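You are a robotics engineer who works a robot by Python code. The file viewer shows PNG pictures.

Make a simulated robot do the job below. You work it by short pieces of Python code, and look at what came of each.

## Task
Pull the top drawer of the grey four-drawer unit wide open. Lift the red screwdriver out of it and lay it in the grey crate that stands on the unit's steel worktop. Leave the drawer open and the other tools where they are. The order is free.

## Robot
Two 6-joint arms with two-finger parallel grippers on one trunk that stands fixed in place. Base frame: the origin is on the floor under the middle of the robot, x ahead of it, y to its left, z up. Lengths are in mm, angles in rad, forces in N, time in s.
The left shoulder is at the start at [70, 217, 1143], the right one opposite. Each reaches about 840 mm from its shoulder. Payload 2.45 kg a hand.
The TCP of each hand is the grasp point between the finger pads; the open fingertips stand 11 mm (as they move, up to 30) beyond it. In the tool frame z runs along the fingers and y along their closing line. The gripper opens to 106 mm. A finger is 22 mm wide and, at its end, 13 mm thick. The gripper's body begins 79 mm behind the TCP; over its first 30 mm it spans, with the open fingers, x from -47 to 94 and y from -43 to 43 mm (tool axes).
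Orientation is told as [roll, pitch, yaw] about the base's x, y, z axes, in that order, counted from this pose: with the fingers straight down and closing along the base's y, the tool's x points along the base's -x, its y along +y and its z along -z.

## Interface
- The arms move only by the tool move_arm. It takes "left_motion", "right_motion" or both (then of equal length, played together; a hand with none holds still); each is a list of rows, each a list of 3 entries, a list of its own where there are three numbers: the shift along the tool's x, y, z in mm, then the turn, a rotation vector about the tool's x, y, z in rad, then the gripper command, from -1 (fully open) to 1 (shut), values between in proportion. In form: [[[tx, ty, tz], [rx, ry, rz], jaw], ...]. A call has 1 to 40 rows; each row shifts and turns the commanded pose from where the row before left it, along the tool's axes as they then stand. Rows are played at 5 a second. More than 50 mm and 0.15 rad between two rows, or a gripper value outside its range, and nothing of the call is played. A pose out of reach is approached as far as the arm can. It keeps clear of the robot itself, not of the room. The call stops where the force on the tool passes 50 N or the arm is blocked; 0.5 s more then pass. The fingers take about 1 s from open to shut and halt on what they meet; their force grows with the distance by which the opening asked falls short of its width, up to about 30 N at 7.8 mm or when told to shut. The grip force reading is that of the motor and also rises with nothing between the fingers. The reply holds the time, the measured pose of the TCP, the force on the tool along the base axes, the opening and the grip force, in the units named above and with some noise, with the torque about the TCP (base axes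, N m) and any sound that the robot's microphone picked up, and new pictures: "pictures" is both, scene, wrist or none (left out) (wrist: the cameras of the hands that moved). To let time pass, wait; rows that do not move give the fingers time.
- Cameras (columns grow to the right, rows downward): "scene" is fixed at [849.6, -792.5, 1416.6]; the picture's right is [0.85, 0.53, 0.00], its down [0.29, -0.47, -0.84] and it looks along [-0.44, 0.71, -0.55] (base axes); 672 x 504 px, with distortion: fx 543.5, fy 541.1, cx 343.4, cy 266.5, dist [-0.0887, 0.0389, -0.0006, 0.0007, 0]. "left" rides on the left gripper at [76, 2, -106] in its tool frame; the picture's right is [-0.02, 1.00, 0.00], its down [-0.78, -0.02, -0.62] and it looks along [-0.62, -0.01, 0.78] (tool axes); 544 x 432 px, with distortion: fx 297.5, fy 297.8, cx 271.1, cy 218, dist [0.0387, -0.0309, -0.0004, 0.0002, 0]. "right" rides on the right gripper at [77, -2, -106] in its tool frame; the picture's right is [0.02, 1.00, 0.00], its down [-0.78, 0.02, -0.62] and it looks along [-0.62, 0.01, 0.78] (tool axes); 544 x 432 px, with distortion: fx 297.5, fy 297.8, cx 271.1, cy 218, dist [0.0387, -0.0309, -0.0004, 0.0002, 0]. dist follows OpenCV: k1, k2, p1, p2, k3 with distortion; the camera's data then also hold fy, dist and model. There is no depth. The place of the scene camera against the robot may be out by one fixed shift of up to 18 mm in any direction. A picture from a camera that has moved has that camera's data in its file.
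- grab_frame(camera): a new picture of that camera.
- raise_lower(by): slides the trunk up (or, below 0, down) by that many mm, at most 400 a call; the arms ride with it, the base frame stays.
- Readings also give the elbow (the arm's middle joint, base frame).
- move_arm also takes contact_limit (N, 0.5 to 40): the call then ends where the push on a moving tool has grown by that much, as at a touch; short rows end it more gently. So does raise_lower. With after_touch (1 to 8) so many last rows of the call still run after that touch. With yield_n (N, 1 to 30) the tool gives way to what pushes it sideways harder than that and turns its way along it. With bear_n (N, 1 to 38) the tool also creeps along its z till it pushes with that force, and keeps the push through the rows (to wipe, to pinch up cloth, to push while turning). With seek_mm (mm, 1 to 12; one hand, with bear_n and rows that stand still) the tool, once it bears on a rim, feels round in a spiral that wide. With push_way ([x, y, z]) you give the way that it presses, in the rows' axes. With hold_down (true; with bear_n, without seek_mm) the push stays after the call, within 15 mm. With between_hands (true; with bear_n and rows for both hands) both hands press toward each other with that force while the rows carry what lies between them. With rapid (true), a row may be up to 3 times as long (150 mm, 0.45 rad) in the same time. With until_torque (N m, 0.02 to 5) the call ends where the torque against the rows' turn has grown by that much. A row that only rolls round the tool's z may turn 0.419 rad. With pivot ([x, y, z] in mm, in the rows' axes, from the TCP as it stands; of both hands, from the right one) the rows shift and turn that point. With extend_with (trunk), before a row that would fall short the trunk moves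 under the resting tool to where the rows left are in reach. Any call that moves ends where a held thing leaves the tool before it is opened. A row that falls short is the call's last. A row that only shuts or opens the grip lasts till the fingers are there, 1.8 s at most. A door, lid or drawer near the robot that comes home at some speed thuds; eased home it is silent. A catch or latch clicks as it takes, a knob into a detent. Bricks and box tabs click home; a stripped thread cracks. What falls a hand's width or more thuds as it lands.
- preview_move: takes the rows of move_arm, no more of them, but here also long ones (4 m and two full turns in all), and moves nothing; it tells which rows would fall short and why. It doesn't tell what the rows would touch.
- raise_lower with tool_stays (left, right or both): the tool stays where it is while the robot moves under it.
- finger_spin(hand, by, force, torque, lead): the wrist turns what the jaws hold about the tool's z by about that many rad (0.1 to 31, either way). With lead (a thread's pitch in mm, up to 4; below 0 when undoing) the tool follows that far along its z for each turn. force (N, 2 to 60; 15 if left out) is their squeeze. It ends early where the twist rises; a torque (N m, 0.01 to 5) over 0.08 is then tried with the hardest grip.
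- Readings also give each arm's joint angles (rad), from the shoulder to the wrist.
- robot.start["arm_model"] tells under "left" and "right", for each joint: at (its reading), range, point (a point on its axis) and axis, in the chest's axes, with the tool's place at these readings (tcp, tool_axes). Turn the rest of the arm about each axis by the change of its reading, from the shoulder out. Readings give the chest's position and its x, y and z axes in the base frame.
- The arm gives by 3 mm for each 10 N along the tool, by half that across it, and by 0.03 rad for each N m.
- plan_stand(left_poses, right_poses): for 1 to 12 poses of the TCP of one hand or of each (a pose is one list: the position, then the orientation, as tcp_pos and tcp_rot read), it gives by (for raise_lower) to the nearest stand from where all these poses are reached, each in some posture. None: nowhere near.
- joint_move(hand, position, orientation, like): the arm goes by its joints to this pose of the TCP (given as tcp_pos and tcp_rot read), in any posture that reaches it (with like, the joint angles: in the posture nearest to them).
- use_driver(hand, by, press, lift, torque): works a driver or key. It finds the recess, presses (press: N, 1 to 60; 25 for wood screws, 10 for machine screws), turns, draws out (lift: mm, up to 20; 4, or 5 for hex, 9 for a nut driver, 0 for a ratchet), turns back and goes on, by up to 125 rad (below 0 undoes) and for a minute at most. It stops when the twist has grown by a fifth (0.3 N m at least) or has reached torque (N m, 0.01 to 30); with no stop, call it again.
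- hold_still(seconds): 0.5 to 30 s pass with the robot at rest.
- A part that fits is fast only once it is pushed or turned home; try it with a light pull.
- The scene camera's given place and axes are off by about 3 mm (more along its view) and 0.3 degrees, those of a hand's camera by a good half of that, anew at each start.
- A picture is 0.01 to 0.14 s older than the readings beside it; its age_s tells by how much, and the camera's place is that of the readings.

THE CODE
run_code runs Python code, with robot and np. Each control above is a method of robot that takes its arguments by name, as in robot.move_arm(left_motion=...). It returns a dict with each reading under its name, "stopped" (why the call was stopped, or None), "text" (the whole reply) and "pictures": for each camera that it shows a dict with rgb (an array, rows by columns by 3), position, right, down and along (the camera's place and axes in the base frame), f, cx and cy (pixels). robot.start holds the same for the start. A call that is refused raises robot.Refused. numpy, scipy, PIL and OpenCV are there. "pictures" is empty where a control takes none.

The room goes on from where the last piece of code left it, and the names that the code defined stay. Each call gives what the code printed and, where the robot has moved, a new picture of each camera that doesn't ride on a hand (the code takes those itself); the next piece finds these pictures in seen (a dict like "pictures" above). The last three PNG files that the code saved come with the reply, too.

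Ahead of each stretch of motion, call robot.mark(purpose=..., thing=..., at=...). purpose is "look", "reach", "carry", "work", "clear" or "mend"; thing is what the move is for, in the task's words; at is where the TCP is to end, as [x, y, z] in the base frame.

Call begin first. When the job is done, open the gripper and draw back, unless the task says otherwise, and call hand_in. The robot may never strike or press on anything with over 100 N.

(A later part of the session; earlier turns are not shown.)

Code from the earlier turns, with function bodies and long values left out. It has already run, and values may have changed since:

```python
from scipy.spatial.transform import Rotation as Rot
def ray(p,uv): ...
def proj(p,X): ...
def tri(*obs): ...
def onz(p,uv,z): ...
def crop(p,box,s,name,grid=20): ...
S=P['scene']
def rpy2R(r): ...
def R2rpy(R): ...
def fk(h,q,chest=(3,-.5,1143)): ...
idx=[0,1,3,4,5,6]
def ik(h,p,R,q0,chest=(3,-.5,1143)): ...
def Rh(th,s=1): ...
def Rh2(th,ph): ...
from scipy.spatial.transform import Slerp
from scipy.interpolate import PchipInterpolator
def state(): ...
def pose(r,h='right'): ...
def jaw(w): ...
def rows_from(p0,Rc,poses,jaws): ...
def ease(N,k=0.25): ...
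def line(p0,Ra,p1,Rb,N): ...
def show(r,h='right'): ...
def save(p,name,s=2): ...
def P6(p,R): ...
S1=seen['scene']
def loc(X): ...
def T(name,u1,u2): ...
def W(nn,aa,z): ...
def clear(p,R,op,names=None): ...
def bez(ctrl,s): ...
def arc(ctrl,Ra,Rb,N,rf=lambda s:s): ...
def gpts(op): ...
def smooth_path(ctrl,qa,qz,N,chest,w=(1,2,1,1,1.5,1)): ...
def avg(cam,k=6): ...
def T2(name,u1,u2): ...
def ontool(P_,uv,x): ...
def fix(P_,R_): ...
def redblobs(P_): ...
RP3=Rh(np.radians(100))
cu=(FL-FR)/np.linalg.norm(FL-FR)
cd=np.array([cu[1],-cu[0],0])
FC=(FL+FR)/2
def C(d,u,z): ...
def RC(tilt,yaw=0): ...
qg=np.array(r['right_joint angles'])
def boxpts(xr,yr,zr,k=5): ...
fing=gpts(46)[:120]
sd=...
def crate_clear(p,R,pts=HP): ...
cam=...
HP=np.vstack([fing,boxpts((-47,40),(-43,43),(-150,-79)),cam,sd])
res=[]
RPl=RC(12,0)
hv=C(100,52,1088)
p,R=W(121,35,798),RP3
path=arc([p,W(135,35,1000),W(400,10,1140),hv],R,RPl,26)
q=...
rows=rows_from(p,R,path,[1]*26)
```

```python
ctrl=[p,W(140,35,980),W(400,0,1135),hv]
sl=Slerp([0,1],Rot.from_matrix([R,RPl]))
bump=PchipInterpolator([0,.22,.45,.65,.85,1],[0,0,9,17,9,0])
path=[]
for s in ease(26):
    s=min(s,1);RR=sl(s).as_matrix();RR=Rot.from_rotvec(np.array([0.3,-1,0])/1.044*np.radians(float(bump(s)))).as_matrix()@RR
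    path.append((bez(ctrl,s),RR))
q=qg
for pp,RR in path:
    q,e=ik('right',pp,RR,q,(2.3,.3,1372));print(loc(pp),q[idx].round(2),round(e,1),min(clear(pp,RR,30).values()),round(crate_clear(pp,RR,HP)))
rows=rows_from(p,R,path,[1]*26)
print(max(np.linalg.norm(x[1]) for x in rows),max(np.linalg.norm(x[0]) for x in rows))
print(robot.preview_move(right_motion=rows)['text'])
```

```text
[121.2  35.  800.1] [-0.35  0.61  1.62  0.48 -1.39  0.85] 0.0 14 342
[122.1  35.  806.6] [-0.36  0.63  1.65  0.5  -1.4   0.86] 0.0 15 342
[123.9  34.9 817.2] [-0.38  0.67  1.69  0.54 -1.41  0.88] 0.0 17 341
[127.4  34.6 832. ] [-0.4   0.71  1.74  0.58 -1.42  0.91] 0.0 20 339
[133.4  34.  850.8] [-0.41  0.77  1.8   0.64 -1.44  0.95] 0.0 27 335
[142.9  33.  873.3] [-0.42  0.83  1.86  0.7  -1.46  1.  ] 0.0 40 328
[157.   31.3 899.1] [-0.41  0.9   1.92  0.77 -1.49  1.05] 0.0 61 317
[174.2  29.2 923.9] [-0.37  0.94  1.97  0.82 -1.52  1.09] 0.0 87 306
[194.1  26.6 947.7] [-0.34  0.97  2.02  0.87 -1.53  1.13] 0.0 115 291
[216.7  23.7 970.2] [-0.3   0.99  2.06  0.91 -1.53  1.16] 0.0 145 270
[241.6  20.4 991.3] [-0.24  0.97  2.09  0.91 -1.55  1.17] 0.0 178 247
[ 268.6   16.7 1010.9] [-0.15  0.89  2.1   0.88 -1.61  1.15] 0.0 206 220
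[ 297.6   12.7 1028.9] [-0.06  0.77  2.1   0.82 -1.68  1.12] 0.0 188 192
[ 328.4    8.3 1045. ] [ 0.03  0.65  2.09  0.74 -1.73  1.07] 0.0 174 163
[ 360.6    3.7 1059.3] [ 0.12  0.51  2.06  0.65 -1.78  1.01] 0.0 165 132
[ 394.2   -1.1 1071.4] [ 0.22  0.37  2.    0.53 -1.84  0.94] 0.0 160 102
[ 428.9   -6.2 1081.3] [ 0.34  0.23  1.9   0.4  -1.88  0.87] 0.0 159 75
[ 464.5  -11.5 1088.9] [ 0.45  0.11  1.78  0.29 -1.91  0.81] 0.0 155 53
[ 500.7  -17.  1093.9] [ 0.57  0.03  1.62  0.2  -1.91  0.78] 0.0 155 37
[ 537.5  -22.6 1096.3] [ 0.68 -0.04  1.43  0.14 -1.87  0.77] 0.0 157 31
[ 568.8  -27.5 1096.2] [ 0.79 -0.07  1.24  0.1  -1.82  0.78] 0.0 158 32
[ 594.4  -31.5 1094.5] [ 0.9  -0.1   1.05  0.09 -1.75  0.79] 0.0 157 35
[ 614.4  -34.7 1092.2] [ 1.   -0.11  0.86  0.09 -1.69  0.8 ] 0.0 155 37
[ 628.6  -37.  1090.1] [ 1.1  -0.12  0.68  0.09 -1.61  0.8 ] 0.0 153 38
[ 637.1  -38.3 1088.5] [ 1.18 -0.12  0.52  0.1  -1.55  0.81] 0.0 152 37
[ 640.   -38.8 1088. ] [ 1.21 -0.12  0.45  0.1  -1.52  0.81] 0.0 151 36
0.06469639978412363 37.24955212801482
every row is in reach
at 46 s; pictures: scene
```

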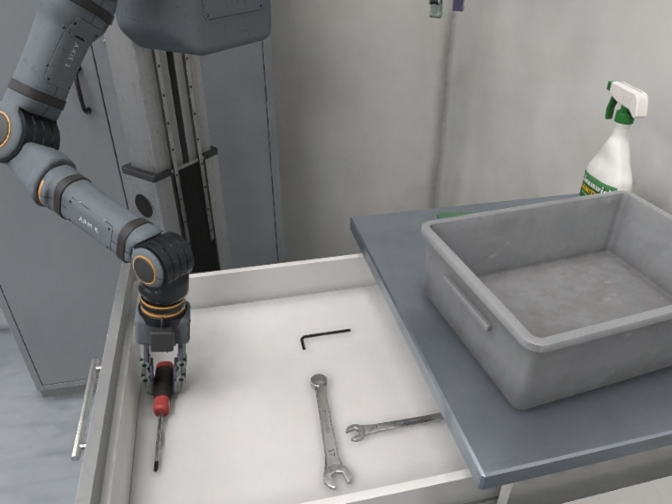

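```python
robot.mark(purpose='carry',thing='red screwdriver',at=[float(x) for x in C(100,52,943)])
r=robot.move_arm(right_motion=rows);show(r)
W12=avg('right',4);save(W12,'w.png')
p,R=pose(r);print((p-FC)@cd,(p-FC)@cu,p[2])
```

```text
t
 52.0
 stopped
 None
 tcp_pos=[707.5, -105.7, 1087.4]
 tcp_rot=[0.211, 0.001, -0.688]
 contact_force=[0.4, 0.6, -0.1]
 torque=[0.03, 0.05, -0.02]
 opening=29.5
 grip_force=30.4
 joint angles=[1.176, -0.127, 0.0, 0.536, 0.099, -1.56, 0.808]
 chest
 [4.8, 1.6, 1372.6]
100.58481011905647 52.54543902921645 1087.4
at 52 s; pictures: scene, w.png
```

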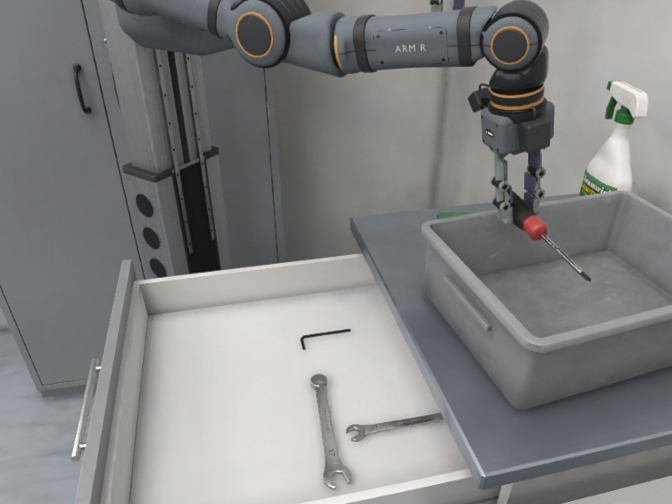

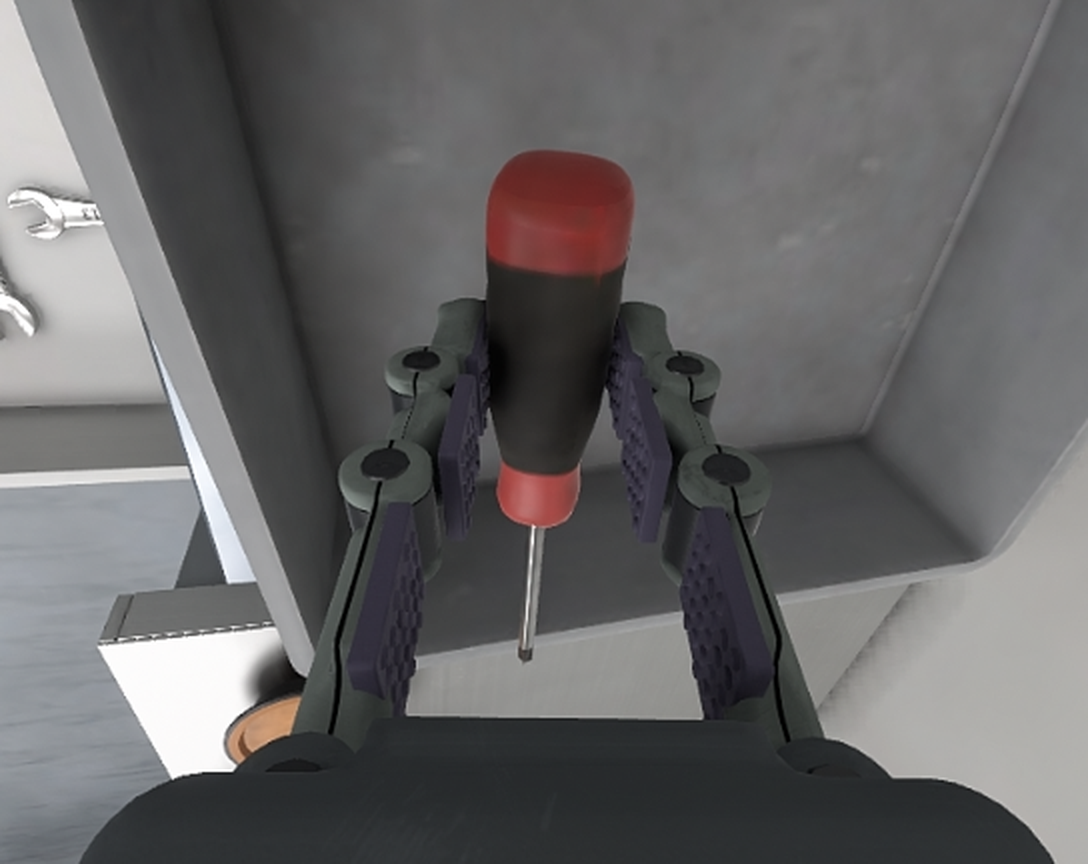

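```python
W12c=fix(W12,R)
def cl(X): return np.round([(X-FC)@cd,(X-FC)@cu,X[2]],1)
chk=[cl(onz(W12c,uv,1020)) for uv in [(31,0),(150,315),(290,314),(450,286)]];print(chk)
print(cl(onz(W12c,(432,218),905)))
assert chk[0][0]<26 and chk[2][1]<-120
r=robot.raise_lower(by=-120);show(r)
if r['stopped'] is None:
    r=robot.raise_lower(by=-34,contact_limit=3);show(r)
W13=avg('right',3);save(W13,'w.png')
S13=avg('scene',3);crop(S13,(410,120,640,360),4,'b.png')
```

```text
[array([   9.2,  120.8, 1020. ]), array([   8.1, -101.6, 1020. ]), array([ 136.6, -137.6, 1020. ]), array([ 322.4, -136. , 1020. ])]
[ 380.4 -136.2  905. ]
t
 54.1
 stopped
 None
 tcp_pos=[707.3, -107.1, 969.2]
 tcp_rot=[0.208, 0.003, -0.687]
 contact_force=[0.0, 0.0, -0.1]
 torque=[-0.02, 0.01, -0.02]
 opening=29.5
 grip_force=30.0
 joint angles=[1.175, -0.126, 0.0, 0.541, 0.099, -1.567, 0.808]
 chest
 [3.5, 1.7, 1252.1]
t
 56.6
 stopped
 the force on the tool changed by as much as was asked; the commanded pose is now the measured one
 tcp_pos=[708.3, -107.5, 943.1]
 tcp_rot=[0.208, 0.003, -0.687]
 contact_force=[-0.1, 0.3, -0.4]
 torque=[0.03, -0.02, 0.03]
 opening=29.5
 grip_force=30.0
 joint angles=[1.173, -0.126, 0.0, 0.541, 0.099, -1.564, 0.806]
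 chest
 [3.2, 1.4, 1227.3]
at 57 s; pictures: scene, w.png, b.png
```

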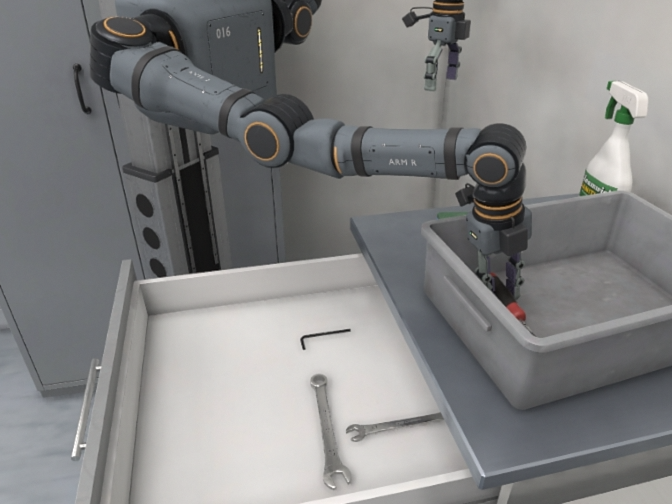

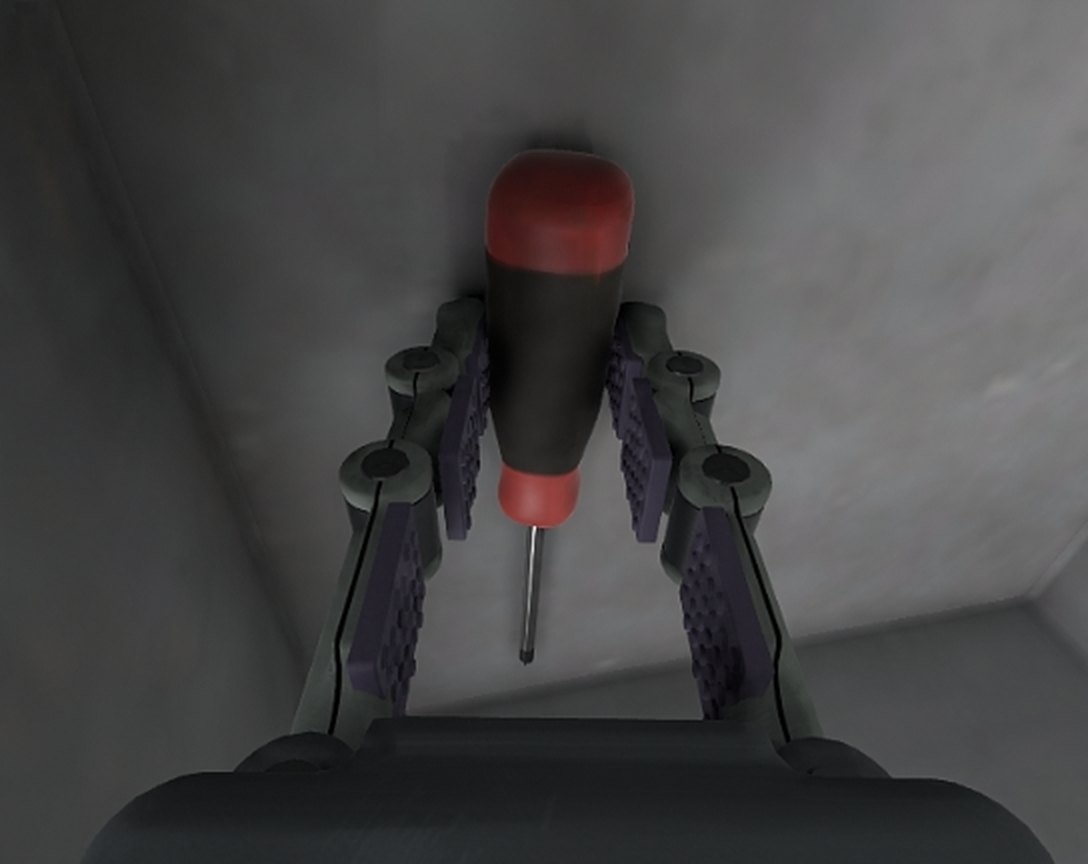

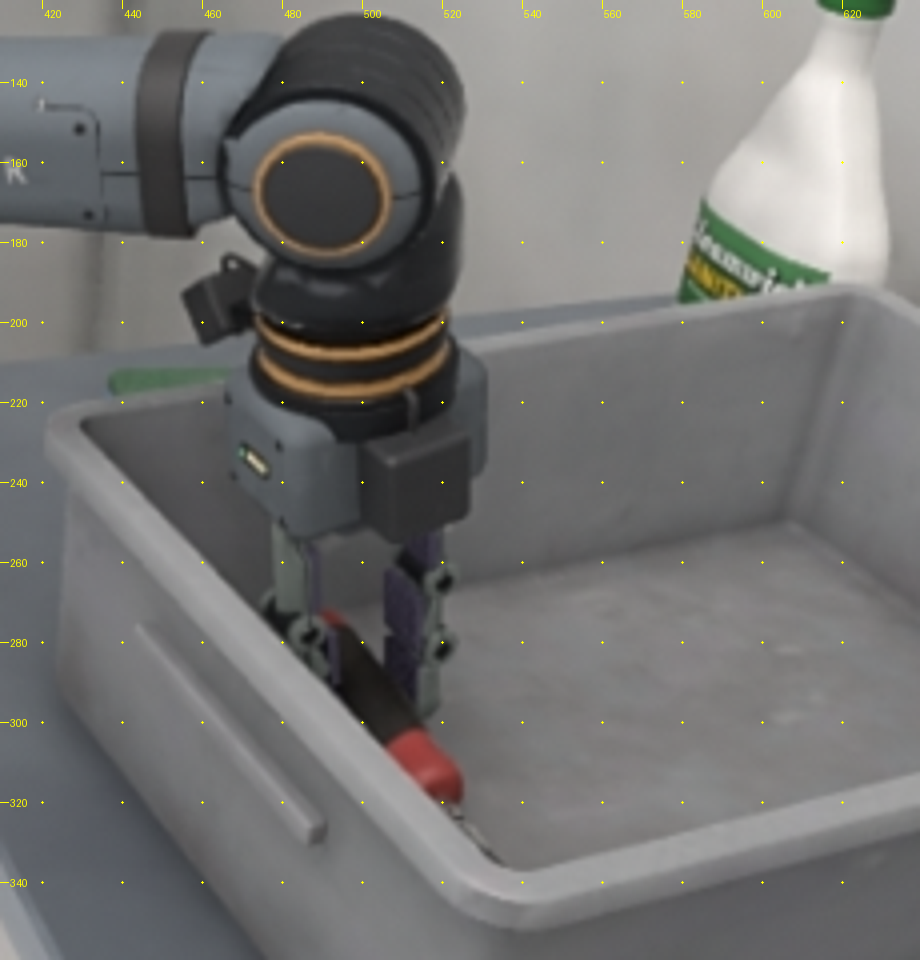

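```python
p,R=pose(r);ch=r['chest position']
end=C(70,45,1130)
path=arc([p,C(100,50,1060),end],R,RC(22,0),12,lambda s:s**2)
q=np.array(r['right_joint angles']);E=[];CL=[]
for pp,RR in path:
    q,e=ik('right',pp,RR,q,ch);E.append(e);CL.append(crate_clear(pp,RR,HP[:-len(sd)]));print(cl(pp),q[idx].round(2),round(e,1),round(CL[-1]))
rows=[[[0,0,0],[0,0,0],jaw(46)]]+rows_from(p,R,path,[jaw(46)]*9+[-1]*3)
tx=robot.preview_move(right_motion=rows)['text'];print(tx)
if tx.startswith('every row') and min(CL)>9:
    robot.mark(purpose='clear',thing='red screwdriver',at=[float(x) for x in end])
    r=robot.move_arm(right_motion=rows);show(r);print(r['text'][-300:])
    W14=avg('right',3);save(W14,'w.png')
```

```text
[ 99.7  50.8 947.4] [ 1.22 -0.12  0.45  0.11 -1.53  0.8 ] 0.0 16
[ 99.6  50.6 960.2] [ 1.22 -0.12  0.49  0.11 -1.57  0.81] 0.0 22
[ 99.   50.4 980.8] [ 1.23 -0.12  0.53  0.11 -1.62  0.81] 0.0 24
[  97.5   50.  1004.4] [ 1.24 -0.12  0.59  0.12 -1.67  0.82] 0.0 27
[  95.4   49.5 1026.9] [ 1.25 -0.11  0.64  0.13 -1.73  0.82] 0.0 29
[  92.4   48.9 1048.3] [ 1.26 -0.1   0.69  0.15 -1.77  0.83] 0.0 33
[  88.8   48.3 1068.5] [ 1.27 -0.09  0.74  0.17 -1.81  0.83] 0.0 40
[  84.3   47.5 1087.5] [ 1.27 -0.08  0.79  0.2  -1.85  0.84] 0.0 47
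[  79.2   46.5 1105.4] [ 1.27 -0.06  0.85  0.23 -1.88  0.85] 0.0 56
[  74.3   45.7 1119.4] [ 1.27 -0.05  0.89  0.26 -1.9   0.85] 0.0 65
[  71.1   45.2 1127.4] [ 1.26 -0.04  0.92  0.29 -1.92  0.86] 0.0 70
[  70.   45. 1130.] [ 1.26 -0.04  0.93  0.29 -1.92  0.86] 0.0 72
every row is in reach
t
 60.5
 stopped
 None
 tcp_pos=[690.8, -133.9, 1131.5]
 tcp_rot=[0.384, -0.001, -0.69]
 contact_force=[0.0, -0.9, 0.0]
 torque=[0.0, 0.01, -0.02]
 opening=106.0
 grip_force=0.0
 joint angles=[1.248, -0.04, 0.0, 0.979, 0.295, -1.946, 0.873]
 chest
 [3.0, 1.4, 1227.1]
-0.04, 0.0, 0.979, 0.295, -1.946, 0.873]
right_elbow: [359.7, -204.6, 1157.9]
right joints allow a turn about the tool's z of: [2.094, -3.84]
trunk travel left (down, up): [-700.0, 240.0]
chest position: [3.0, 1.4, 1227.1]
chest axes: [[1.0, 0.0, -0.0033], [0.0, 1.0, -0.0009], [0.0033, 0.0009, 1.0]]
at 60 s; pictures: scene, w.png
```

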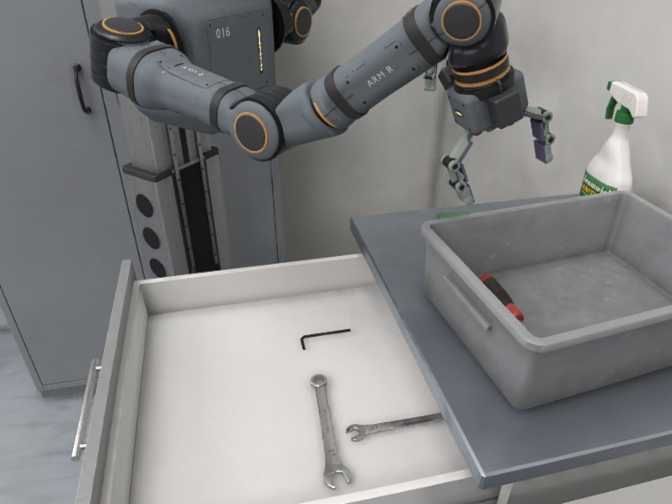

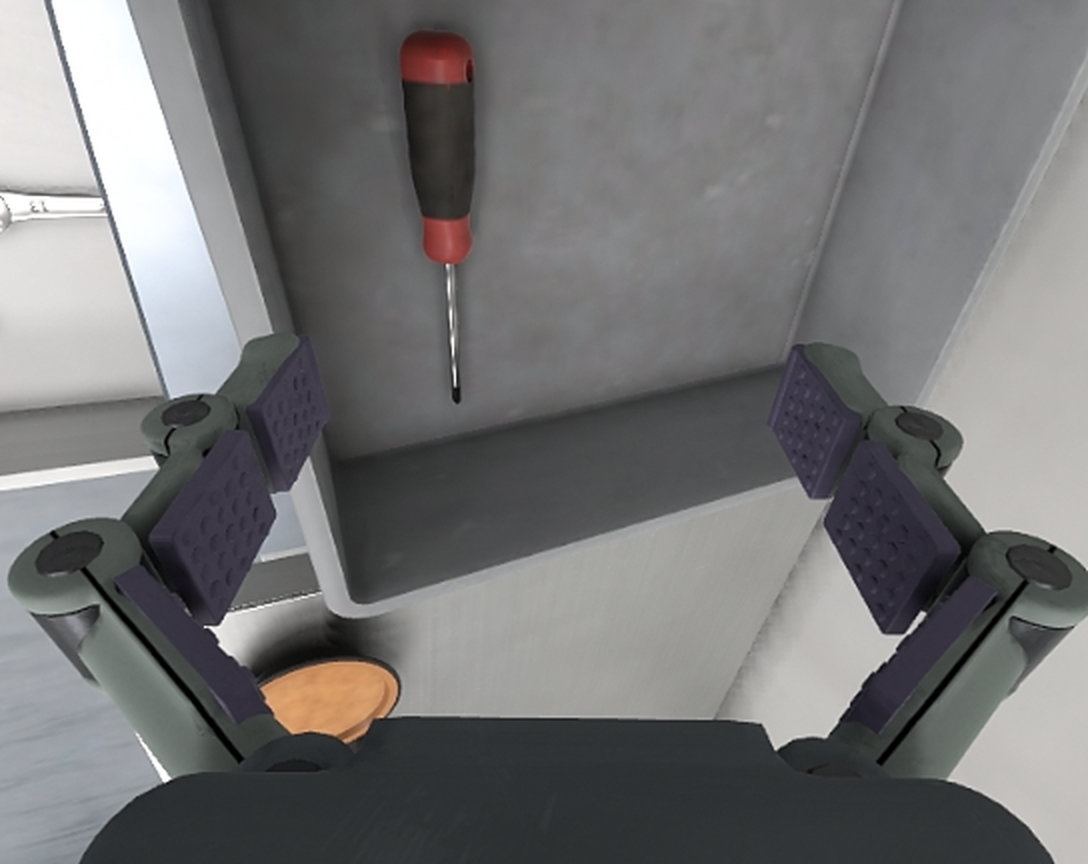

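Request:
hand_in()

```text
Handed in.
```

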